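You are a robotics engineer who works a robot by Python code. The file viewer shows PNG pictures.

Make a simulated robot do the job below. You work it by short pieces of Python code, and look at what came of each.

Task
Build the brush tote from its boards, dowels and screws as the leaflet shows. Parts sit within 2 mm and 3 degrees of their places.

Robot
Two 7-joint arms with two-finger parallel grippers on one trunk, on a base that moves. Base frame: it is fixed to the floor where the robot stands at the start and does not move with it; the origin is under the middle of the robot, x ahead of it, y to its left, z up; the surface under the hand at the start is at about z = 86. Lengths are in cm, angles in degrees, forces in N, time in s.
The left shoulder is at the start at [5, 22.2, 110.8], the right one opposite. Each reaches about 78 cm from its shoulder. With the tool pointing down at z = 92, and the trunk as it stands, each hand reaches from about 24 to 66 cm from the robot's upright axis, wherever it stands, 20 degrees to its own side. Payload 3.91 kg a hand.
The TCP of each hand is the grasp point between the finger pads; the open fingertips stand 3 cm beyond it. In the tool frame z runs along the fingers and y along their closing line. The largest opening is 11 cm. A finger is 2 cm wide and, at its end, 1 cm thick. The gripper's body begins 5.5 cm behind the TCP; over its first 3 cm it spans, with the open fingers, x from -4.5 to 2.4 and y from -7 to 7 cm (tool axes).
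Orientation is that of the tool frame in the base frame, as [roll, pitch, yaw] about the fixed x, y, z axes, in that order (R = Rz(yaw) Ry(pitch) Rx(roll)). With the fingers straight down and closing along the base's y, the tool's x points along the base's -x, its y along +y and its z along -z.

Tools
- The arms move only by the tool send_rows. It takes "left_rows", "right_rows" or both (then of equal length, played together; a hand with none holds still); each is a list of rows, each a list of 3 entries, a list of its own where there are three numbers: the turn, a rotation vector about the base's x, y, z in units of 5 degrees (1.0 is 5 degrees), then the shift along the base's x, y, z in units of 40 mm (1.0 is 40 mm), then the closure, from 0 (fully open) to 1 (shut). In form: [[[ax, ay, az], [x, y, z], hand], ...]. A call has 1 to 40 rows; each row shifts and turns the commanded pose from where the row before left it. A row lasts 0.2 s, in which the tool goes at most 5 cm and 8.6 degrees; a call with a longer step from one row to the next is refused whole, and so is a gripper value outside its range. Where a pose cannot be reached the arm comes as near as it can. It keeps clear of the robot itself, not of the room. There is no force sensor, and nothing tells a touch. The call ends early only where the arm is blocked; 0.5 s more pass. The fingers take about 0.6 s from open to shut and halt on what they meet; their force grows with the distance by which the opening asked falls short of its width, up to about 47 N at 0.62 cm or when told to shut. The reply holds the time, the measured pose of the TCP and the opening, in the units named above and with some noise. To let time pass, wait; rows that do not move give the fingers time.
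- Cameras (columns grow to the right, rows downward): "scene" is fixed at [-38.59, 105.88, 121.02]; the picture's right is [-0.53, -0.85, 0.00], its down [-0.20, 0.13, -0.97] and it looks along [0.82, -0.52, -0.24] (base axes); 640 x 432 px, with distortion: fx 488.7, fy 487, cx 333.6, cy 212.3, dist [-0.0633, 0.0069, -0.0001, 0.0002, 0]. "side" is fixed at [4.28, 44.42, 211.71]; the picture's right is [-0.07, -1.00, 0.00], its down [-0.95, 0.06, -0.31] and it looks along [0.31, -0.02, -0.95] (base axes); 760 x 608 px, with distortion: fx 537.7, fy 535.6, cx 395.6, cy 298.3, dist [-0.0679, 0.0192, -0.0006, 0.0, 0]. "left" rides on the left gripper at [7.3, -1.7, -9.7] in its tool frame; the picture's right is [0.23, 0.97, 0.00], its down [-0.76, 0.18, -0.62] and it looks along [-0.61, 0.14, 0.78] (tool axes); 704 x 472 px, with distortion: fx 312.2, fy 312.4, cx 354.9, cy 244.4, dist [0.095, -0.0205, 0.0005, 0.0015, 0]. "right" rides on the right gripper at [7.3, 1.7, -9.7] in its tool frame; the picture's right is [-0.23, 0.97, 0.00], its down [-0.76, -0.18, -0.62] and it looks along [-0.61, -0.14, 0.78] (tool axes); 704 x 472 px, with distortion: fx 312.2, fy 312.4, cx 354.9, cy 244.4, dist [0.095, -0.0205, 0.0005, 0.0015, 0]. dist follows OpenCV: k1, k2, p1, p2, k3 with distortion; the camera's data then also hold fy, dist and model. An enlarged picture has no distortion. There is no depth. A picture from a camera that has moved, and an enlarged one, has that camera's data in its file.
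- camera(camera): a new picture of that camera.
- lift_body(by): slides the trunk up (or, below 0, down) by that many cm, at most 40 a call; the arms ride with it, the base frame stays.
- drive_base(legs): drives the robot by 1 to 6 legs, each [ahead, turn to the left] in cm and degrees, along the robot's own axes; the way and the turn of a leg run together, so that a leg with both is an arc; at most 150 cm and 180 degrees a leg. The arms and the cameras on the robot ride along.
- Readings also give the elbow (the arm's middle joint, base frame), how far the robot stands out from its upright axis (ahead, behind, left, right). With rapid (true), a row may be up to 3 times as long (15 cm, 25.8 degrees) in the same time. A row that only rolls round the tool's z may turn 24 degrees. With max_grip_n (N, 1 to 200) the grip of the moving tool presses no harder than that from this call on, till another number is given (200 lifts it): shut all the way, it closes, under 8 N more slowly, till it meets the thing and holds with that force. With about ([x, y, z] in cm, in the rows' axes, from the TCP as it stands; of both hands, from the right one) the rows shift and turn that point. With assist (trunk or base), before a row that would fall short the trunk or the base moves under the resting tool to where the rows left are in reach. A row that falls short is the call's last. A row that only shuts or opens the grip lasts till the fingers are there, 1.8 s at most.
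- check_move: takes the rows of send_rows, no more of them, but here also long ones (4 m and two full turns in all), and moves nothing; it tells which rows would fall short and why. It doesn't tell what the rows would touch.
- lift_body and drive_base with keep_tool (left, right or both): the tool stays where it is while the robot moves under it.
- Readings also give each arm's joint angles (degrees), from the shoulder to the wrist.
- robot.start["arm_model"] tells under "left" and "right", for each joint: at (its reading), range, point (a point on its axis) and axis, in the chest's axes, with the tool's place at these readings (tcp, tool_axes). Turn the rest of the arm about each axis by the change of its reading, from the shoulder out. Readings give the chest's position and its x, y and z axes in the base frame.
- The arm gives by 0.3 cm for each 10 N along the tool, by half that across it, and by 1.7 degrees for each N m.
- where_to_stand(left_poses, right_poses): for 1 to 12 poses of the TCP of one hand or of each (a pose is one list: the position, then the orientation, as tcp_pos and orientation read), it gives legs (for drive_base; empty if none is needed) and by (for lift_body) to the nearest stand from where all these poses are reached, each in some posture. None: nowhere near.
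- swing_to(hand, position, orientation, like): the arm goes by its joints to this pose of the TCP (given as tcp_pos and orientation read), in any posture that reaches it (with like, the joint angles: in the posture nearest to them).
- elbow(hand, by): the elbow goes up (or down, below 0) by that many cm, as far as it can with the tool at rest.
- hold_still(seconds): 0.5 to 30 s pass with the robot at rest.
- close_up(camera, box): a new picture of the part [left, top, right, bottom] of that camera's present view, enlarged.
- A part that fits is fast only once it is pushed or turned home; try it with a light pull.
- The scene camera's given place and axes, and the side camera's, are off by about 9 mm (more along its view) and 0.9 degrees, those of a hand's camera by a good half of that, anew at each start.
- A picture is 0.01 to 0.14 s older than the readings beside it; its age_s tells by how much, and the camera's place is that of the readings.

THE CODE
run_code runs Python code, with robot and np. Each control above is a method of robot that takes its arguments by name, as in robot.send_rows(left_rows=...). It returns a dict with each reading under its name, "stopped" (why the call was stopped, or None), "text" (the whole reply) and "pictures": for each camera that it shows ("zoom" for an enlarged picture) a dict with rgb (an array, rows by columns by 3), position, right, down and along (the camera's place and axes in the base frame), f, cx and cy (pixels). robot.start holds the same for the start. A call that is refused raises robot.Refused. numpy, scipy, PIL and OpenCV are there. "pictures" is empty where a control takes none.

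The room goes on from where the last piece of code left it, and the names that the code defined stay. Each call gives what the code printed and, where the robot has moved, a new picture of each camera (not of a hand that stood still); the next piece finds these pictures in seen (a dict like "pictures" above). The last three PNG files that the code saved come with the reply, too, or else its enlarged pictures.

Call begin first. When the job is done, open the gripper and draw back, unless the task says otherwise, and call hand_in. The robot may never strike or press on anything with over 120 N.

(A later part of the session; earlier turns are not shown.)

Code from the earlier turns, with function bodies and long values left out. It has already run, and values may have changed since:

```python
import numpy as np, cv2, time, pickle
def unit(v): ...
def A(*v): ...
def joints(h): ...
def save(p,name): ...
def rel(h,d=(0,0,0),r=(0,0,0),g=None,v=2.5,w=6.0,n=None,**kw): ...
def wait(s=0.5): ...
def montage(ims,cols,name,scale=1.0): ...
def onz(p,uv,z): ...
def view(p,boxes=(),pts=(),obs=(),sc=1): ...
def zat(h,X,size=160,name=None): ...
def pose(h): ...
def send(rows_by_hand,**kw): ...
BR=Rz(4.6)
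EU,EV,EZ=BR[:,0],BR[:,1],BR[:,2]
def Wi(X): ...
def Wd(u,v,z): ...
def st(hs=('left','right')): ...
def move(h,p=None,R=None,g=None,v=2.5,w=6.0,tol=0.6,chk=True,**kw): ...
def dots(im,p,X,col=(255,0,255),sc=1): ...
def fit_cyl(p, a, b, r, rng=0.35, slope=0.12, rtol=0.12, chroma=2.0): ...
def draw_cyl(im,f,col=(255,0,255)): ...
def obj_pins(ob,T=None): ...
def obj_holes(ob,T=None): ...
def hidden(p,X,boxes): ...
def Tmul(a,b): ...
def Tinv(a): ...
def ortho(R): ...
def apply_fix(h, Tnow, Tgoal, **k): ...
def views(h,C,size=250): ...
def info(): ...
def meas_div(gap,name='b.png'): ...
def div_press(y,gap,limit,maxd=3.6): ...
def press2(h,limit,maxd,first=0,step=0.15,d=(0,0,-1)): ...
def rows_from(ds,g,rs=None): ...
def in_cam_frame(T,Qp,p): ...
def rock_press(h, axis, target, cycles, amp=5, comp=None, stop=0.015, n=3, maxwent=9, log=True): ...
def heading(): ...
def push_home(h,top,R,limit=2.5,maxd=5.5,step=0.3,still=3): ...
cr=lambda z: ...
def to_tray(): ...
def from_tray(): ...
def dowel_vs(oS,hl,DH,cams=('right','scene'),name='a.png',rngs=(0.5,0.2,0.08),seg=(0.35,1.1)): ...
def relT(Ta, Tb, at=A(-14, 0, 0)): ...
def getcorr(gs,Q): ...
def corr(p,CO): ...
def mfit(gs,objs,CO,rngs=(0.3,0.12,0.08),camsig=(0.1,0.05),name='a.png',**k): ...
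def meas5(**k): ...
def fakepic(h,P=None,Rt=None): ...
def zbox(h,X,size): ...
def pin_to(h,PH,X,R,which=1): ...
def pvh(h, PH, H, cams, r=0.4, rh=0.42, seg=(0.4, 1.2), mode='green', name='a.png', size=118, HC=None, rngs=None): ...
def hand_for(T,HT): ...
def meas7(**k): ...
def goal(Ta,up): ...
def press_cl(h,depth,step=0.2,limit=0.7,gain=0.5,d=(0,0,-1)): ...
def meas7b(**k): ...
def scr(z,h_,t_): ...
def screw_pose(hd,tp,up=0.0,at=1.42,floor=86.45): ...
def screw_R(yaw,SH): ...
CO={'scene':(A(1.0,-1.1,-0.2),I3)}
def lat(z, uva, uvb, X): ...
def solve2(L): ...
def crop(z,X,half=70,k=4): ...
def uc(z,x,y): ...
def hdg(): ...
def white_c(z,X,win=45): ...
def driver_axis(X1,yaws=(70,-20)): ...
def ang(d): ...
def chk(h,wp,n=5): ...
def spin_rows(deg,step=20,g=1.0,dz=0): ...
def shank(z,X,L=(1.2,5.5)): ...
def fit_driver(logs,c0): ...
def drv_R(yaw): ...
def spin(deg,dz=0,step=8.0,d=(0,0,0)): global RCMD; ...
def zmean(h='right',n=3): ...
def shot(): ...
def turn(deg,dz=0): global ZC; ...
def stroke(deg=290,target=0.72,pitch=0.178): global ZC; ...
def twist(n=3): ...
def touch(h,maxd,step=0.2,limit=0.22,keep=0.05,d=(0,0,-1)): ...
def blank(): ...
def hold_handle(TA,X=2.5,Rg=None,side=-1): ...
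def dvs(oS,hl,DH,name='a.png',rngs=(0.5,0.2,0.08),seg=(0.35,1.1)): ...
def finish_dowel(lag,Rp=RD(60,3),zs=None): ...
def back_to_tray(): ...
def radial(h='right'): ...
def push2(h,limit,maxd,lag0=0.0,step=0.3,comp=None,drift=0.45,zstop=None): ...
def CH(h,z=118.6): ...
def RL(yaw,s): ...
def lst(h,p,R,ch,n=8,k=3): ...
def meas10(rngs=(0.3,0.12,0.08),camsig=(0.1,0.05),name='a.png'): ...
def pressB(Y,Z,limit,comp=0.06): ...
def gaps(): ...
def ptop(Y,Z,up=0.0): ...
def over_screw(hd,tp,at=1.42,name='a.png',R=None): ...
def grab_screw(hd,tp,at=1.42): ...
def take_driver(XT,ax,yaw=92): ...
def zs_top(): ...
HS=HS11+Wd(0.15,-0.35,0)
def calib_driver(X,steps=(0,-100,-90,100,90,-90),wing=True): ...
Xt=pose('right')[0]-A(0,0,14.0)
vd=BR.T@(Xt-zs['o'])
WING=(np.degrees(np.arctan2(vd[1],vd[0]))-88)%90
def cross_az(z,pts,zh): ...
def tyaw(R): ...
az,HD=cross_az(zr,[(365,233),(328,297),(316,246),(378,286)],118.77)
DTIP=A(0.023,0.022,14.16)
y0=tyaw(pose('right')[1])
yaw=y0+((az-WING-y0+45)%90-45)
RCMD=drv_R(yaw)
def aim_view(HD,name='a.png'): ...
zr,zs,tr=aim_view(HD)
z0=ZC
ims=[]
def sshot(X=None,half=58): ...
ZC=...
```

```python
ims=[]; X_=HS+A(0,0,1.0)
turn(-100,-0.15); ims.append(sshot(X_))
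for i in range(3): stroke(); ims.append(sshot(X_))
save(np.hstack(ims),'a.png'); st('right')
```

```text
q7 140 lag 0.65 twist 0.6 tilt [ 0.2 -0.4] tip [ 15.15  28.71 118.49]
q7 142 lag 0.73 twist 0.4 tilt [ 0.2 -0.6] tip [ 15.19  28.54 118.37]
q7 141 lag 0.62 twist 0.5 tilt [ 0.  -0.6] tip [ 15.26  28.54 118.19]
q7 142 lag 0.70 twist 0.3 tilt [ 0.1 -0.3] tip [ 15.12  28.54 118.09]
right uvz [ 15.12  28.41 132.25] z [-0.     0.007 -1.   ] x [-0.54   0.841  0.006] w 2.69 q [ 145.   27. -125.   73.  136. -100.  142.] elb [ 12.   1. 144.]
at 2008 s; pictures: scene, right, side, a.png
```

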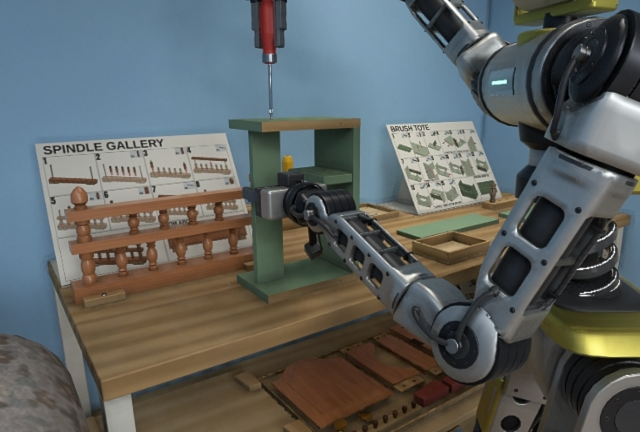

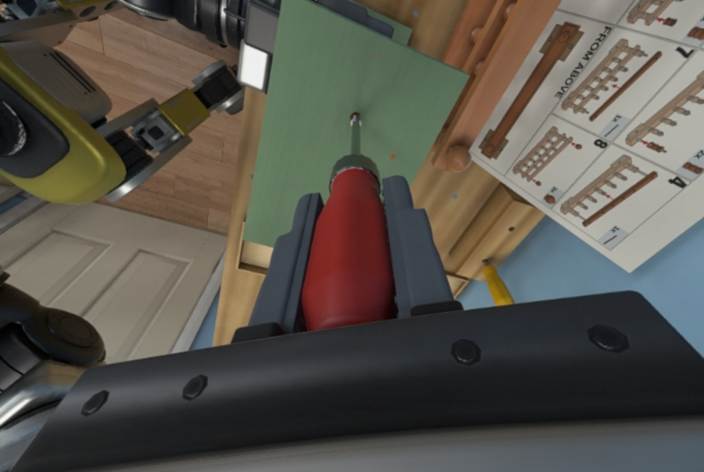

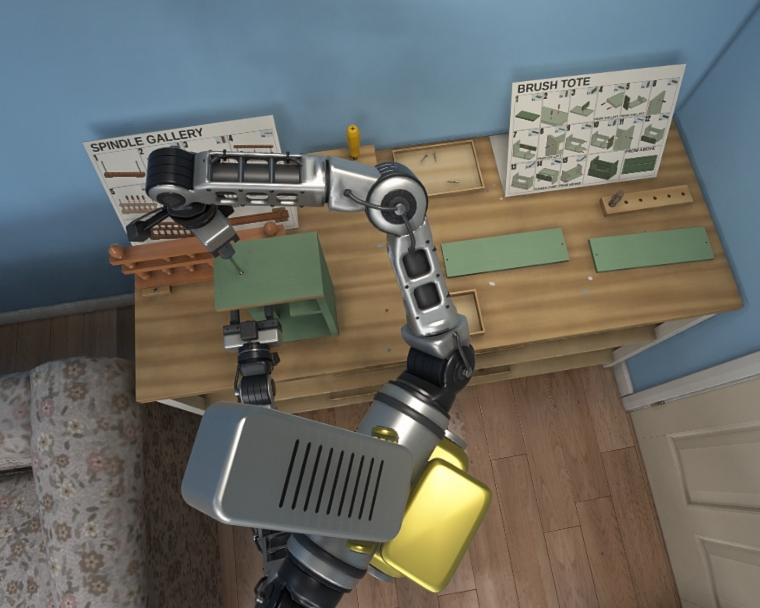

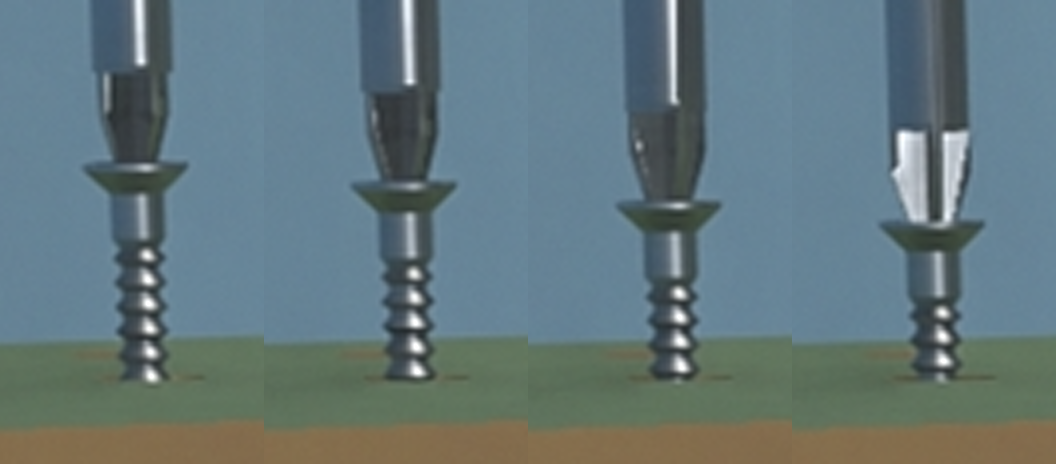

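```python
ims=[]
for i in range(7):
    stroke()
    if i in(1,3,5,6): ims.append(sshot(X_))
save(np.hstack(ims),'a.png'); st('right')
```

```text
q7 143 lag 0.78 twist 0.2 tilt [-0.  -0.5] tip [ 15.17  28.49 118.03]
q7 142 lag 0.82 twist 0.4 tilt [ 0.1 -0.5] tip [ 15.19  28.58 117.84]
q7 140 lag 0.82 twist 0.4 tilt [-0.3 -0.4] tip [ 15.19  28.5  117.72]
q7 144 lag 0.73 twist 0.1 tilt [ 0.3 -0.3] tip [ 15.18  28.59 117.54]
q7 143 lag 0.64 twist -0.5 tilt [-0.2 -0.3] tip [ 15.29  28.65 117.35]
q7 142 lag 0.83 twist -0.3 tilt [-0.  -0.3] tip [ 15.22  28.49 117.37]
q7 141 lag 0.74 twist -0.2 tilt [-0.4 -0.3] tip [ 15.35  28.53 117.27]
right uvz [ 15.36  28.52 131.43] z [-0.001 -0.002 -1.   ] x [-0.561  0.828 -0.001] w 2.69 q [ 145.   27. -126.   74.  136.  -99.  141.] elb [ 12.   1. 144.]
at 2120 s; pictures: scene, right, side, a.png
```

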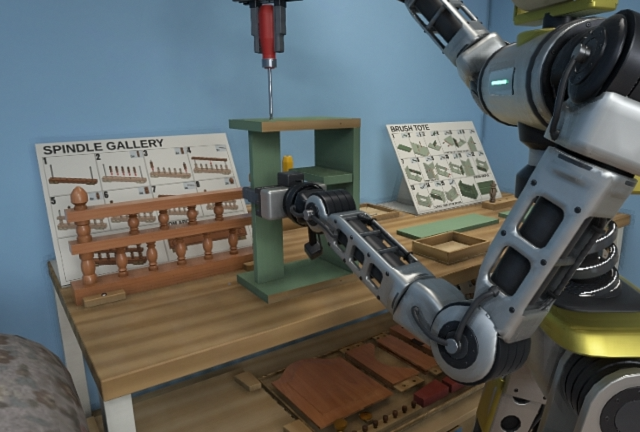

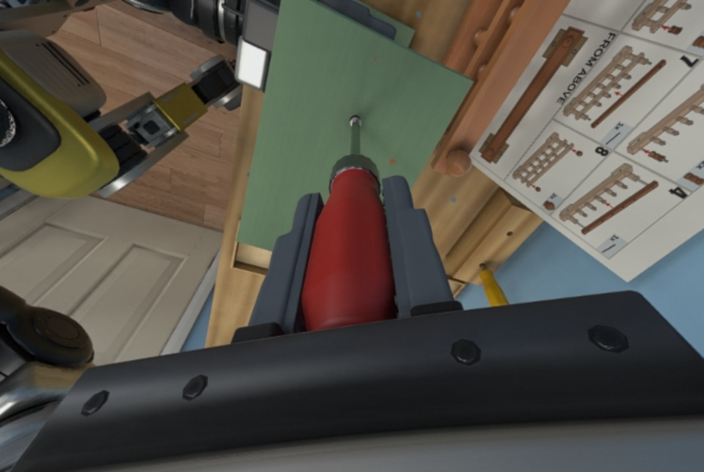

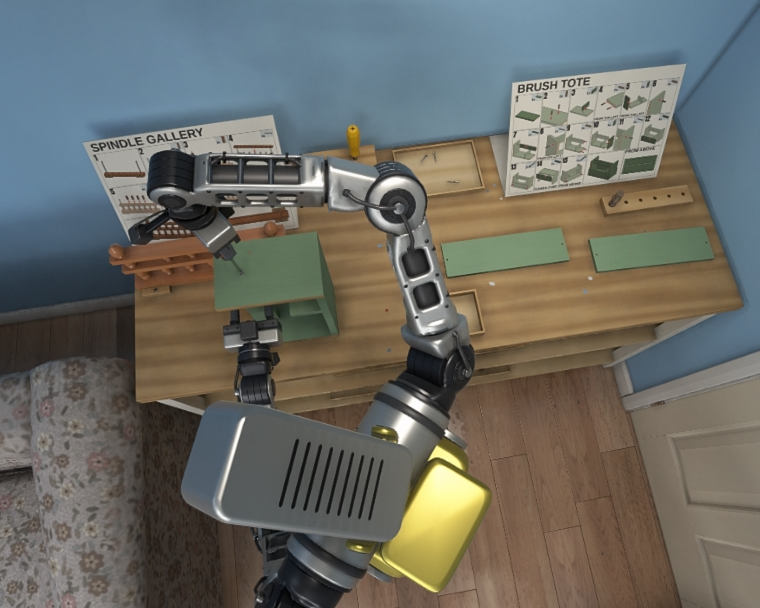

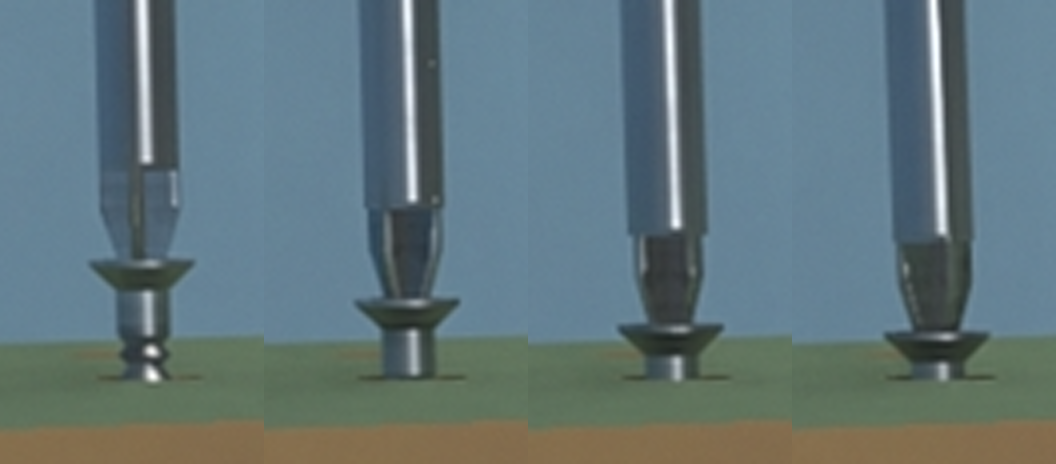

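```python
ims=[];rs=[]
def both():
    ims.append(sshot(X_)[150:]); rs.append(cv2.resize(view(zat('right',pose('right')[0]+pose('right')[1]@DTIP,60))[60:400,200:500],(264,300)))
both(); spin(joints('right')[6]+148); wait(); both(); print('lag',zmean()[2]-ZC)
for i in range(3):
    turn(-45,-0.02); both()
save(np.vstack([np.hstack(ims),np.hstack(rs)]),'a.png')
```

```text
lag 0.6397605154824646
q7 -95 lag 0.83 twist -0.3 tilt [-0.1 -0.3] tip [ 15.03  28.53 117.33]
q7 -52 lag 0.92 twist -0.9 tilt [-0.  -0.5] tip [ 15.03  28.61 117.4 ]
q7 -11 lag 0.73 twist -1.0 tilt [ 0.2 -0.4] tip [ 15.09  28.61 117.2 ]
at 2135 s; pictures: scene, right, side, a.png
```

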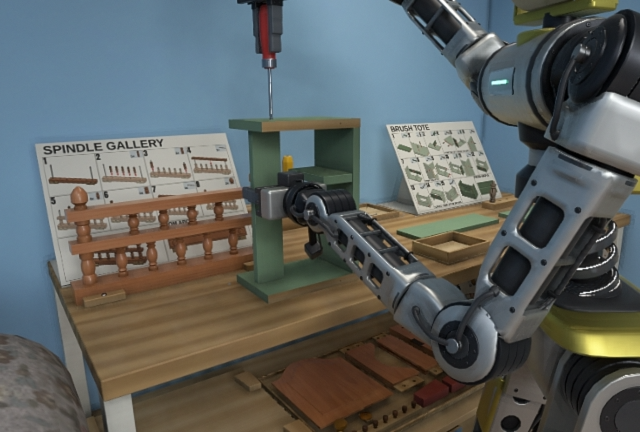

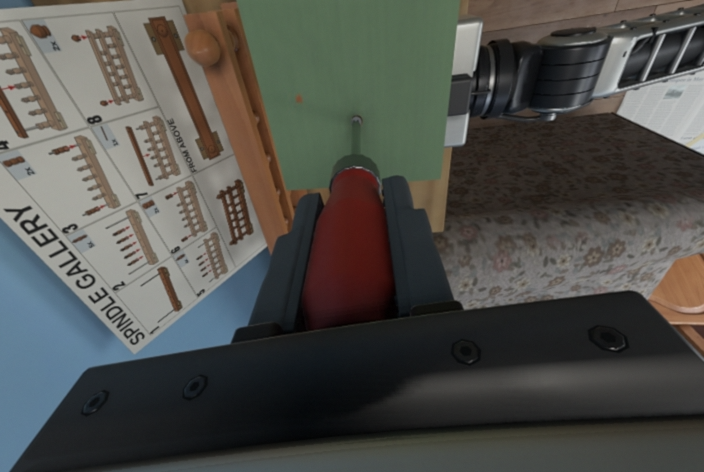

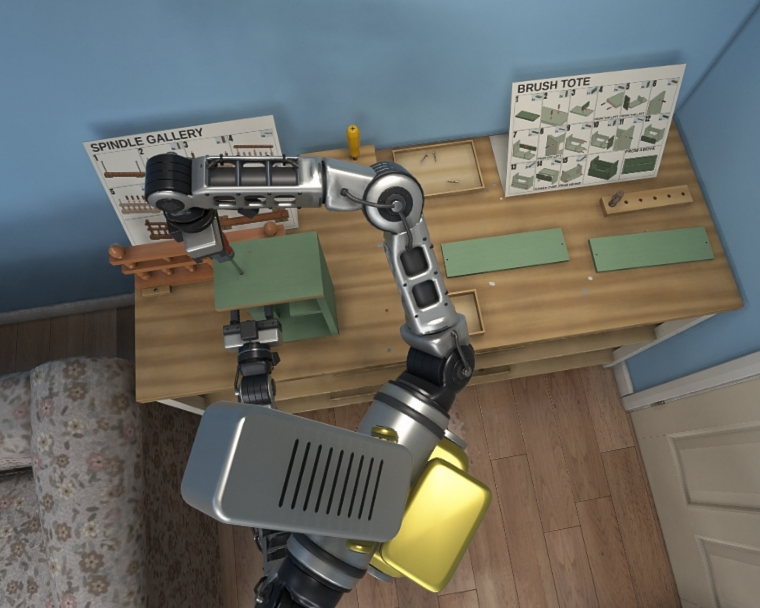

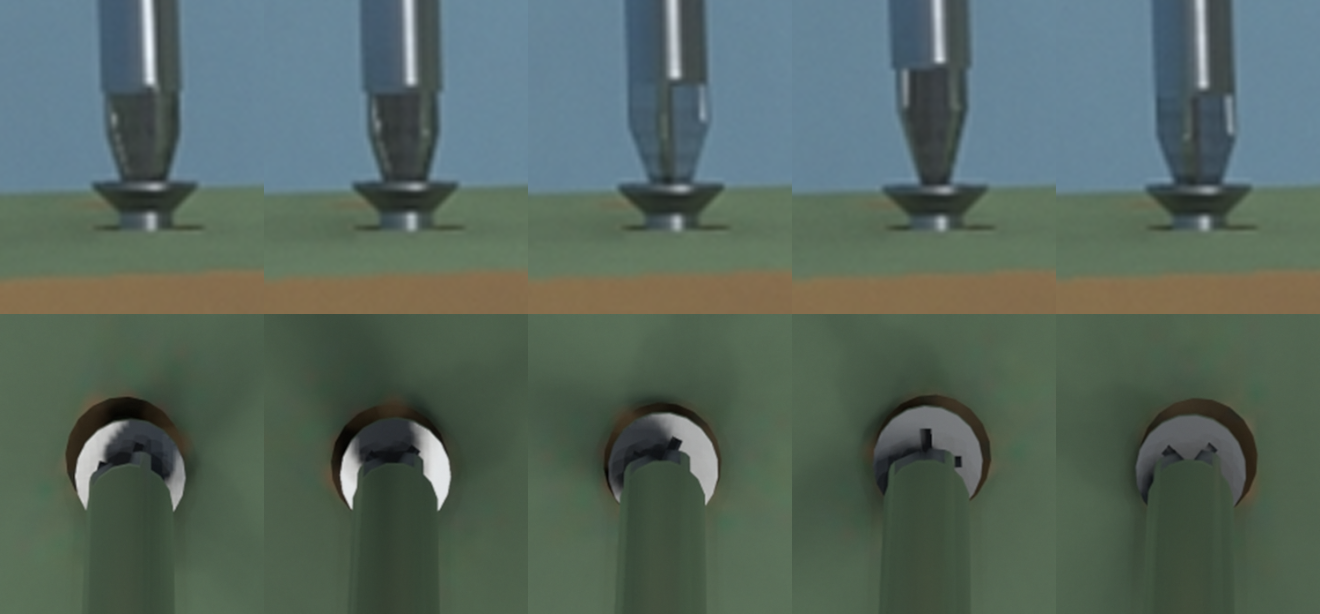

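```python
ims=[];rs=[]
spin(15); lag=zmean()[2]-ZC; dz=lag-1.4; print(lag)
rel('right',A(0,0,dz)+radial()*0.12,v=0.2); ZC+=dz; wait(); both()
turn(-20,0); both()
turn(-20,0); both()
save(np.vstack([np.hstack(ims),np.hstack(rs)]),'a.png')
```

```text
0.7743699244146001
q7 -7 lag 1.38 twist -0.0 tilt [ 0.1 -0.4] tip [ 15.17  28.59 117.22]
q7 13 lag 1.28 twist -0.1 tilt [ 0.2 -0.3] tip [ 15.18  28.67 117.12]
at 2140 s; pictures: scene, right, side, a.png
```

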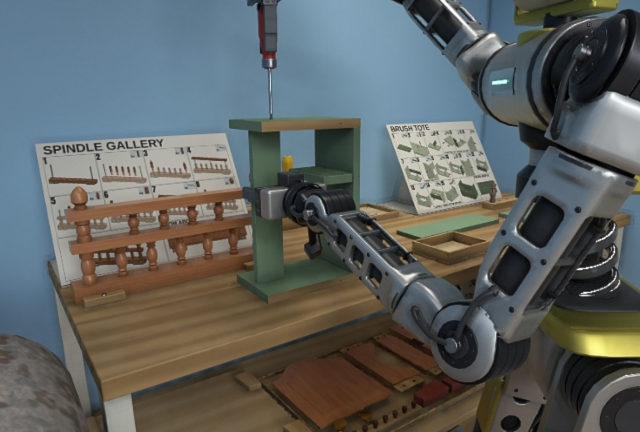

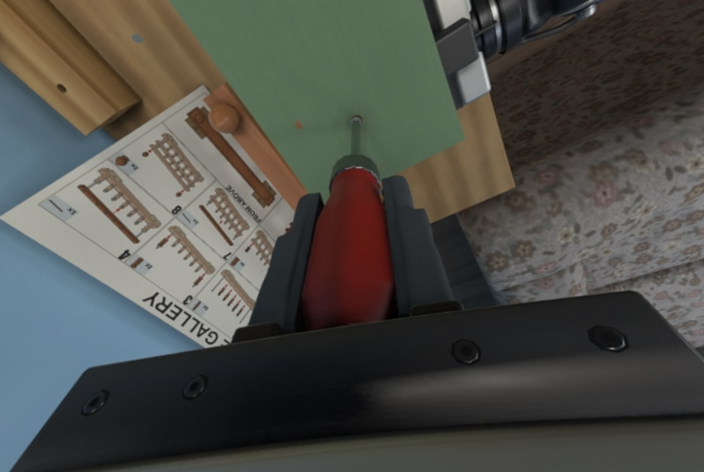

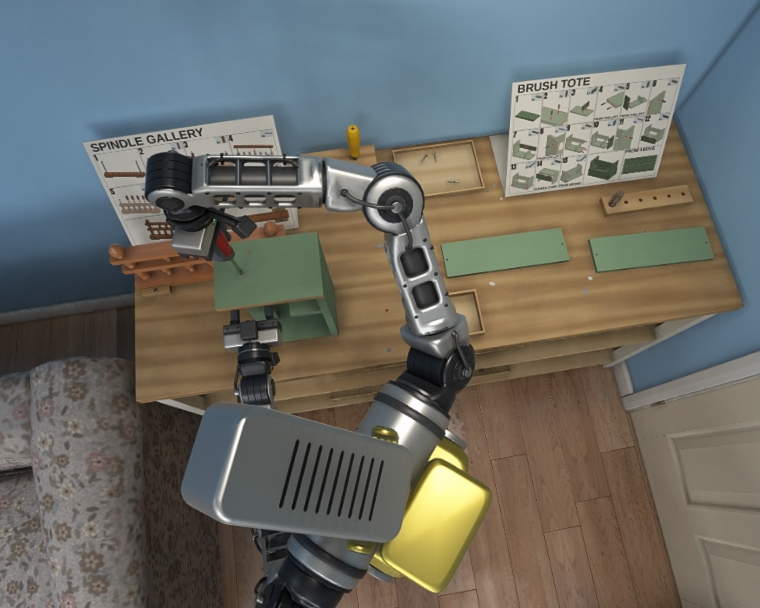

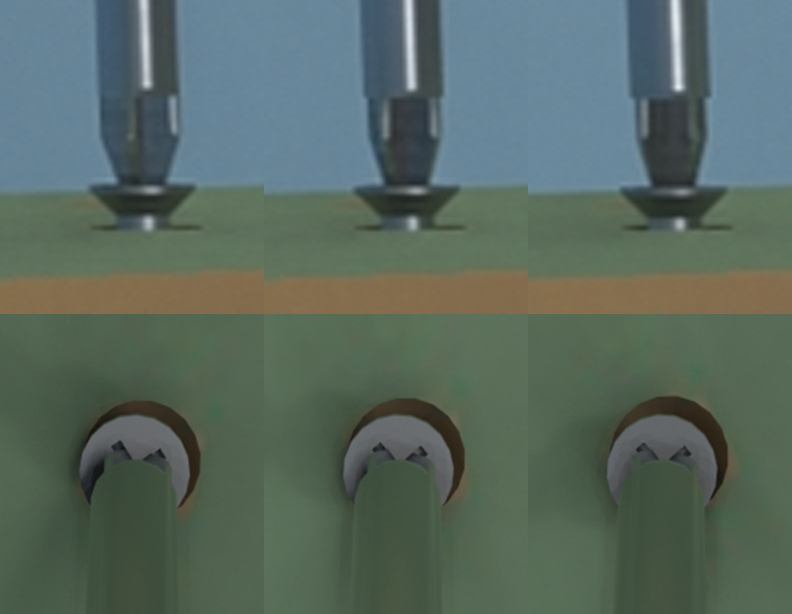

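```python
ims=[];rs=[]
turn(-60,-0.1); both(); turn(-65,-0.04); both()
spin(joints('right')[6]+148); wait(); print('lag',zmean()[2]-ZC)
turn(-120,-0.06); both(); turn(-120,-0.06); both()
save(np.vstack([np.hstack(ims),np.hstack(rs)]),'a.png')
```

```text
q7 73 lag 1.52 twist -0.0 tilt [-0.2 -0.7] tip [ 15.29  28.5  117.26]
q7 138 lag 1.39 twist -0.1 tilt [-0.2 -0.3] tip [ 15.14  28.43 117.09]
lag 1.408750165942024
q7 -25 lag 1.40 twist 0.1 tilt [-0.  -0.3] tip [ 15.13  28.51 117.03]
q7 92 lag 1.39 twist 0.2 tilt [ 0.1 -0.5] tip [ 15.24  28.49 116.97]
at 2161 s; pictures: scene, right, side, a.png
```

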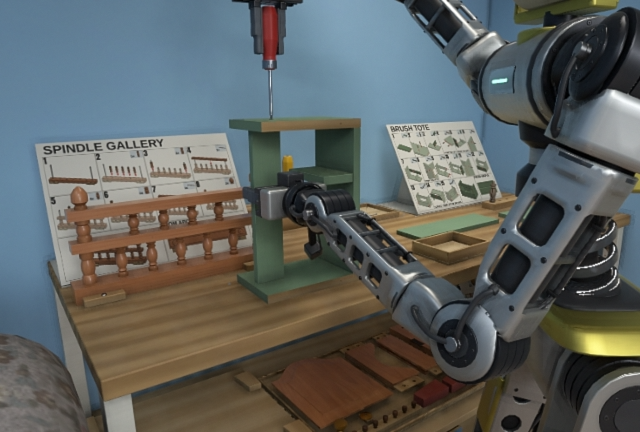

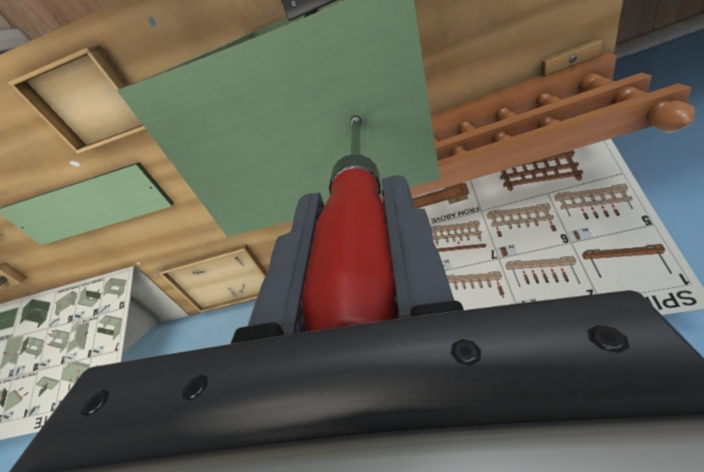

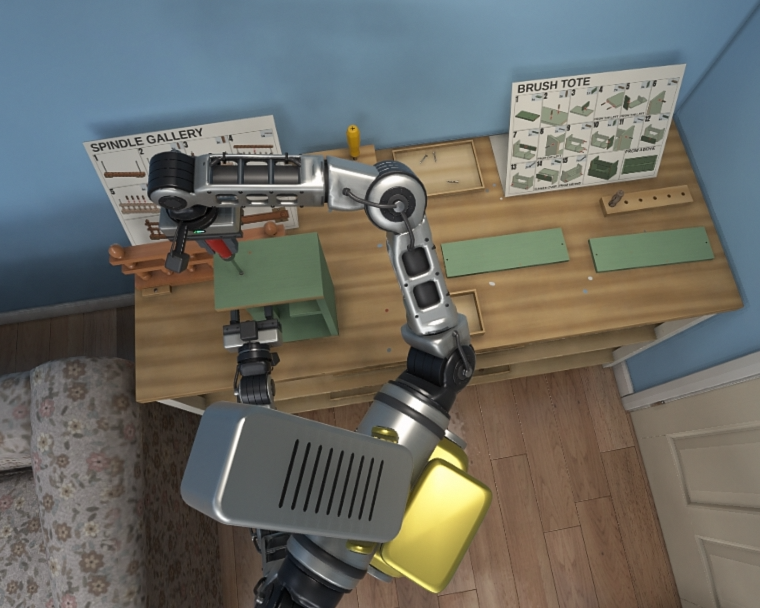

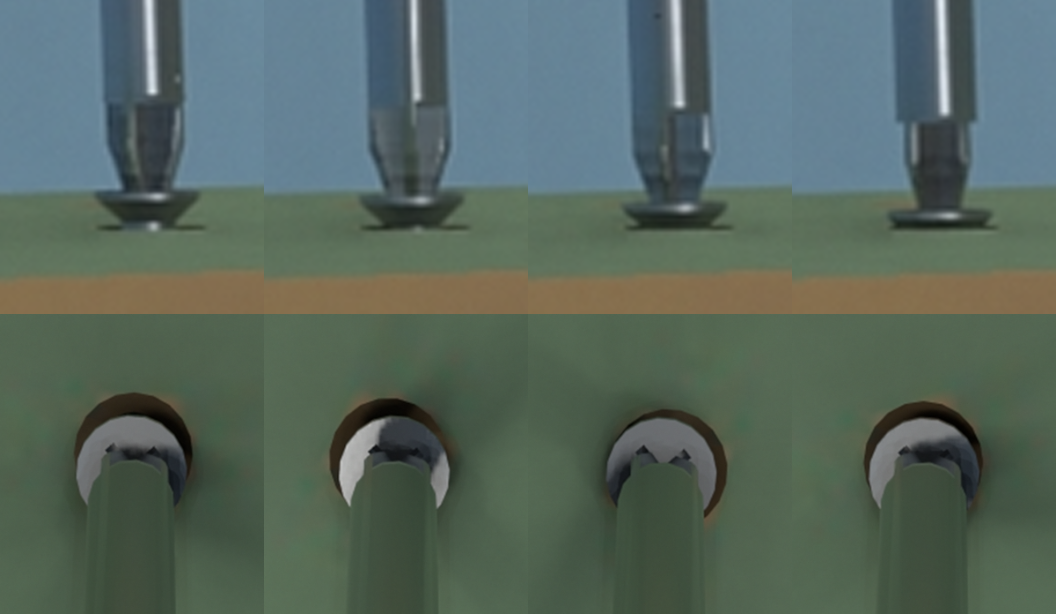

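```python
ims=[];rs=[]
spin(joints('right')[6]+148); wait(); print('lag',zmean()[2]-ZC,'twist',twist())
turn(-140,-0.07); both(); print(twist())
for i in range(3):
    turn(-30,-0.015); both(); t=twist(); print(t)
    if t>1.2: break
save(np.vstack([np.hstack(ims),np.hstack(rs)]),'a.png')
```

```text
lag 1.468401174000519 twist -0.7749005072698477
q7 -7 lag 1.53 twist 0.2 tilt [-0.2  0.1] tip [ 15.19  28.53 117.04]
0.1250710826753477
q7 22 lag 1.52 twist 0.2 tilt [-0.2 -0.3] tip [ 15.24  28.52 117.02]
0.17038228965033006
q7 52 lag 1.53 twist -0.1 tilt [-0.1 -0.4] tip [ 15.08  28.71 117.01]
-0.0839237162562092
q7 83 lag 1.37 twist -0.2 tilt [-0.1 -0.2] tip [ 15.19  28.66 116.84]
-0.14891706851285602
at 2178 s; pictures: scene, right, side, a.png
```

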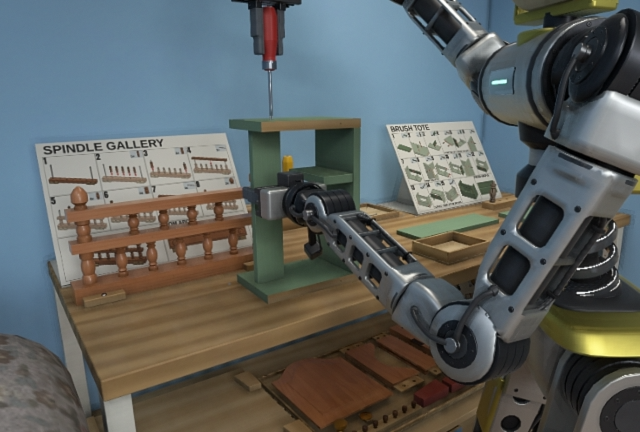

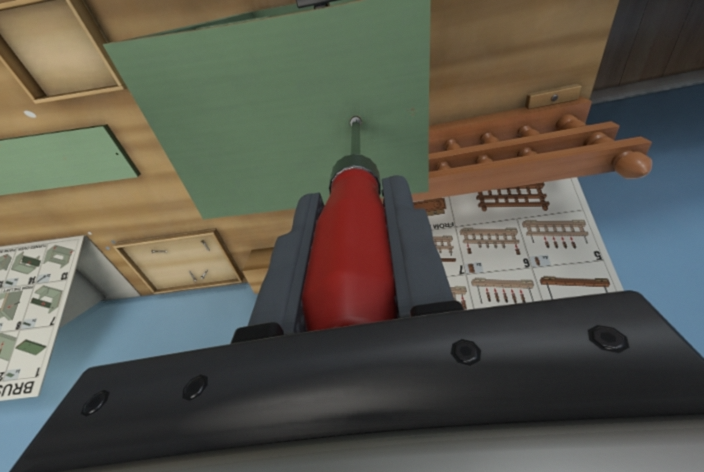

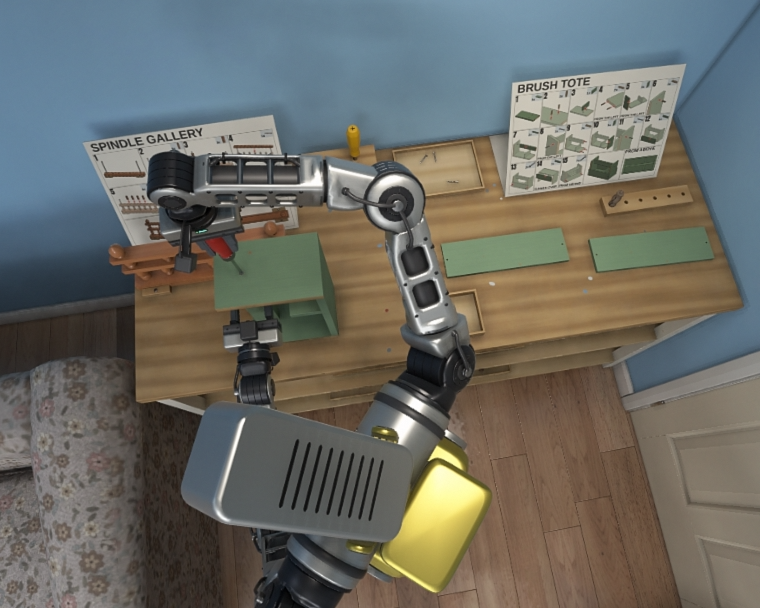

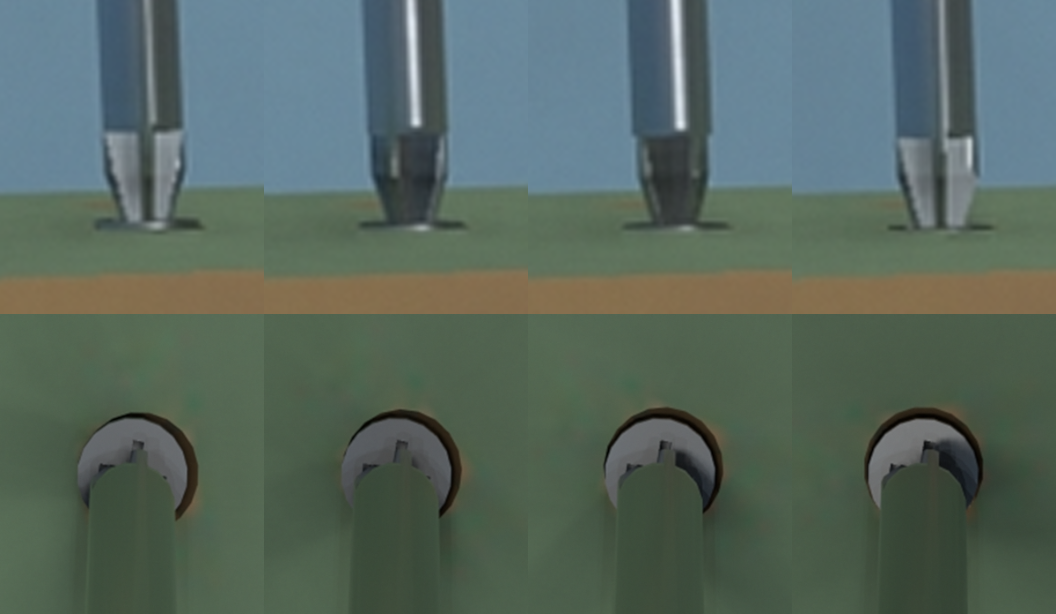

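```python
ims=[];rs=[]
for i in range(3):
    turn(-15,0); both(); print(twist(5))
save(np.vstack([np.hstack(ims),np.hstack(rs)]),'a.png')
```

```text
q7 98 lag 1.38 twist 0.2 tilt [-0.  -0.2] tip [ 15.14  28.54 116.85]
0.20153195099596202
q7 112 lag 1.52 twist 0.1 tilt [-0.3 -0.3] tip [ 15.21  28.55 116.99]
0.06708206838486906
q7 128 lag 1.41 twist 0.1 tilt [-0.1 -0.2] tip [ 15.2   28.51 116.88]
0.0950132430757333
at 2182 s; pictures: scene, right, left, side, a.png
```

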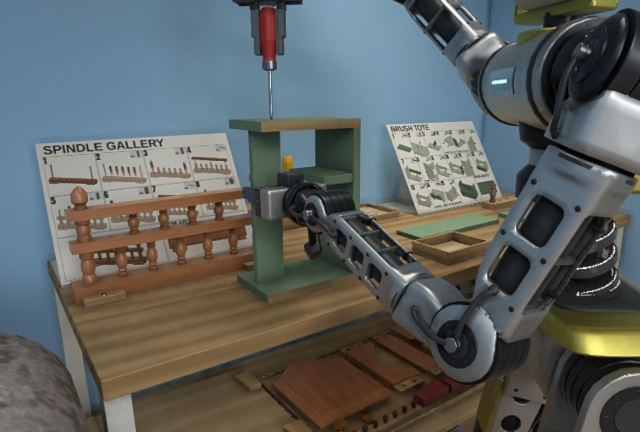

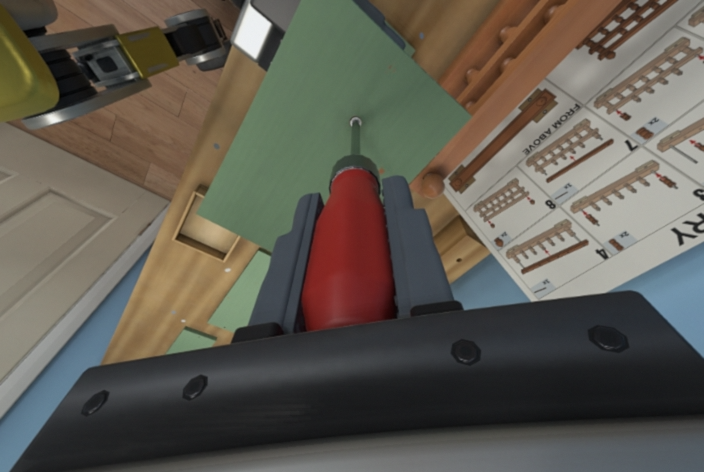

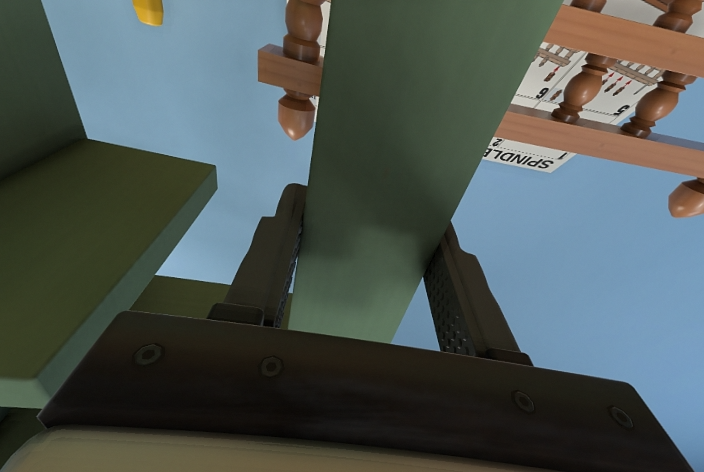

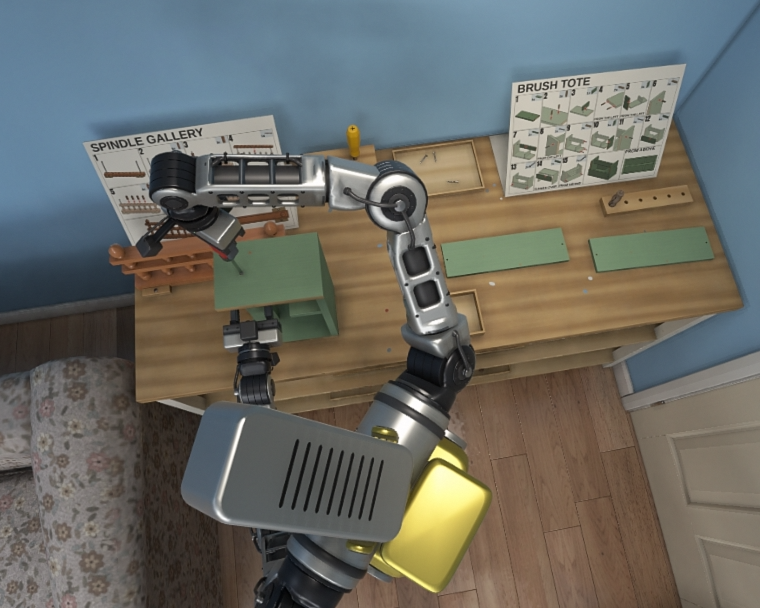

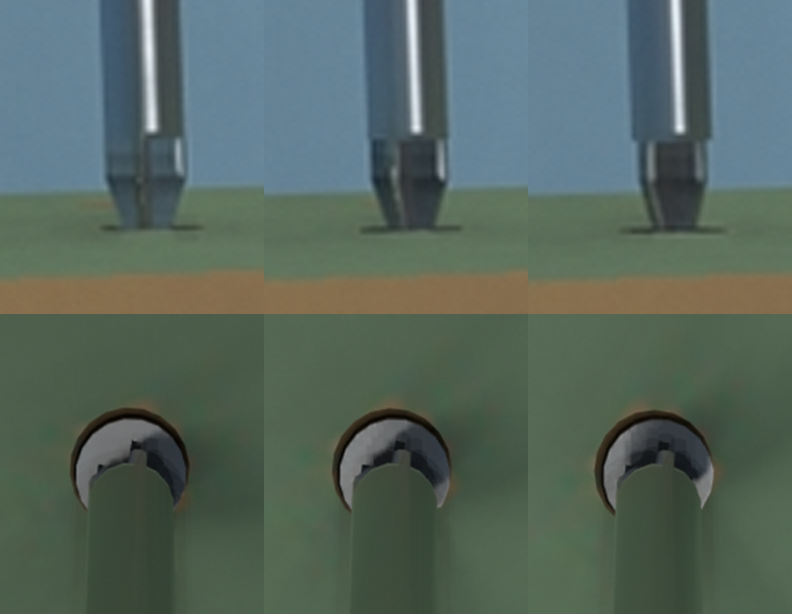

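```python
ims=[];rs=[]
spin(90); wait(); turn(-8,0); both(); t0=twist(5); print(t0)
for i in range(3):
    turn(-12,0); both(); t=twist(5); print(t)
    if t>t0+0.55: break
save(np.vstack([np.hstack(ims),np.hstack(rs)]),'a.png')
```

```text
q7 51 lag 1.48 twist -0.7 tilt [ 0. -0.] tip [ 15.22  28.61 116.94]
-0.5443066112555053
q7 62 lag 1.44 twist 0.3 tilt [ 0.1 -0.1] tip [ 15.26  28.54 116.9 ]
0.39507498568989513
at 2187 s; pictures: scene, right, left, side, a.png
```

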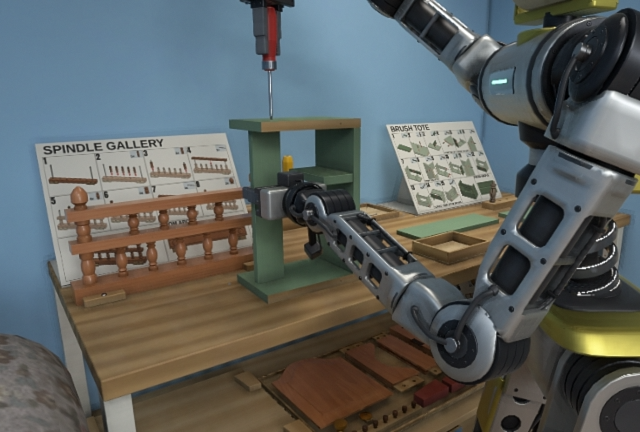

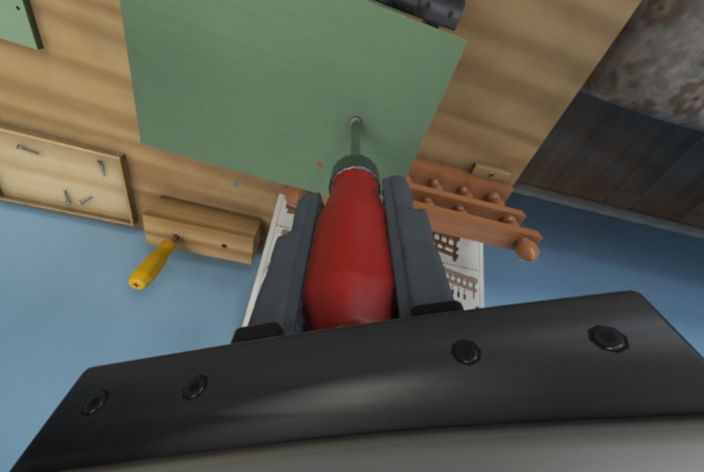

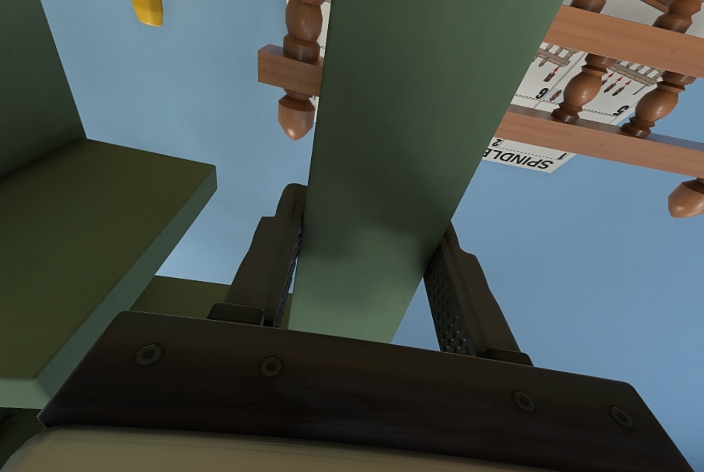

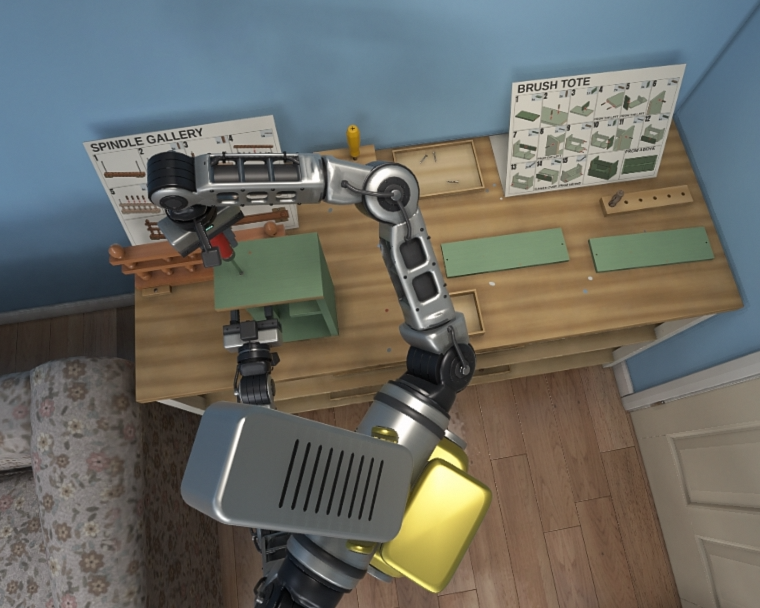

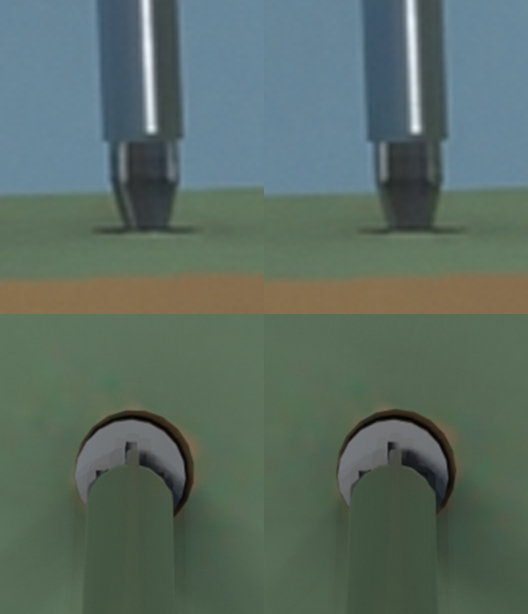

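```python
turn(-10,0); both(); print(twist(5))
save(np.vstack([np.hstack(ims),np.hstack(rs)]),'a.png')
```

```text
q7 71 lag 1.54 twist -0.0 tilt [ 0.2 -0.1] tip [ 15.26  28.64 117.  ]
0.0480209133363463
at 2189 s; pictures: scene, right, left, side, a.png
```

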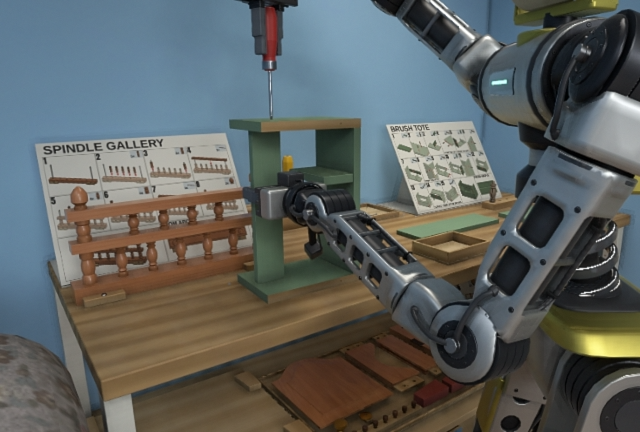

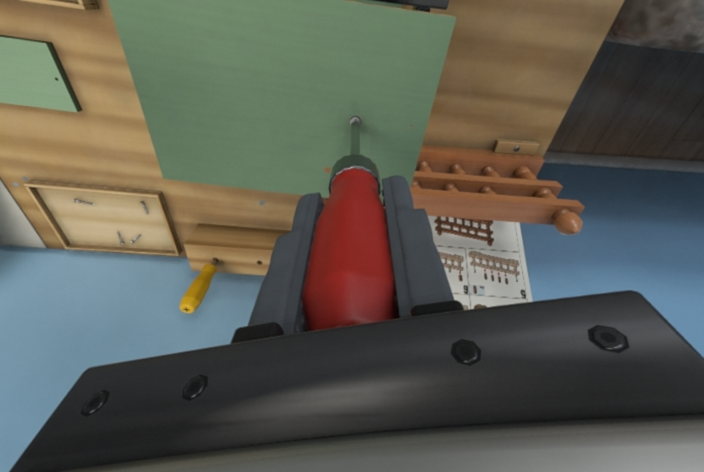

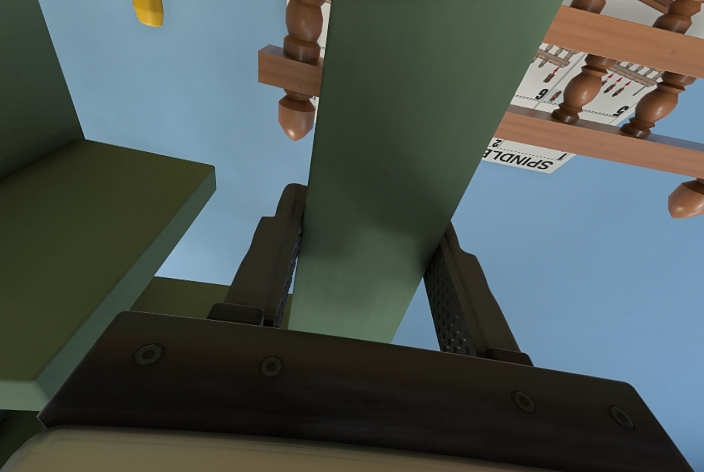

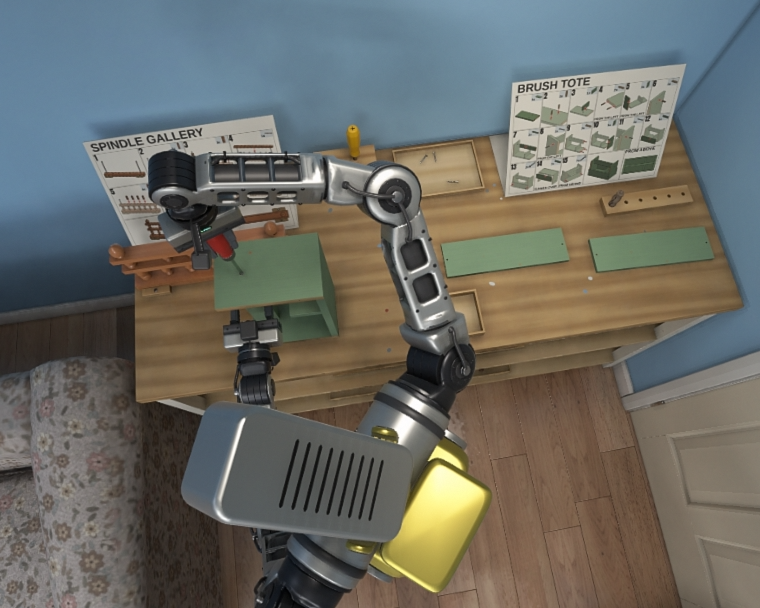

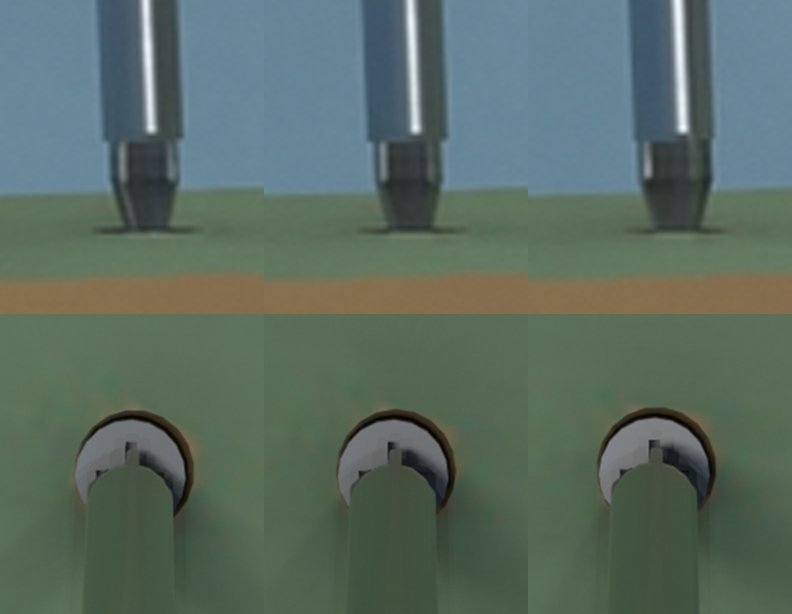

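```python
spin(20); lag=zmean()[2]-ZC; rel('right',A(0,0,lag)-radial()*0.12,v=0.4); rel('right',(0,0,2.5),v=0.8); wait()
zr=zat('right',HS,60); save(view(zr),'a.png'); st()
```

```text
left uvz [ 14.2   30.11 104.45] z [ 1.    -0.012 -0.006] x [-0.006  0.001 -1.   ] w 5.48 q [ 20.  -4. -47.  96.  12. -23.   1.] elb [-32.  30.  95.]
right uvz [ 15.24  28.74 134.59] z [-0.002 -0.003 -1.   ] x [-0.789 -0.615  0.003] w 2.65 q [ 137.   28. -108.   67.  126. -111.   51.] elb [ 13.   2. 142.]
at 2193 s; pictures: scene, right, side, a.png
```

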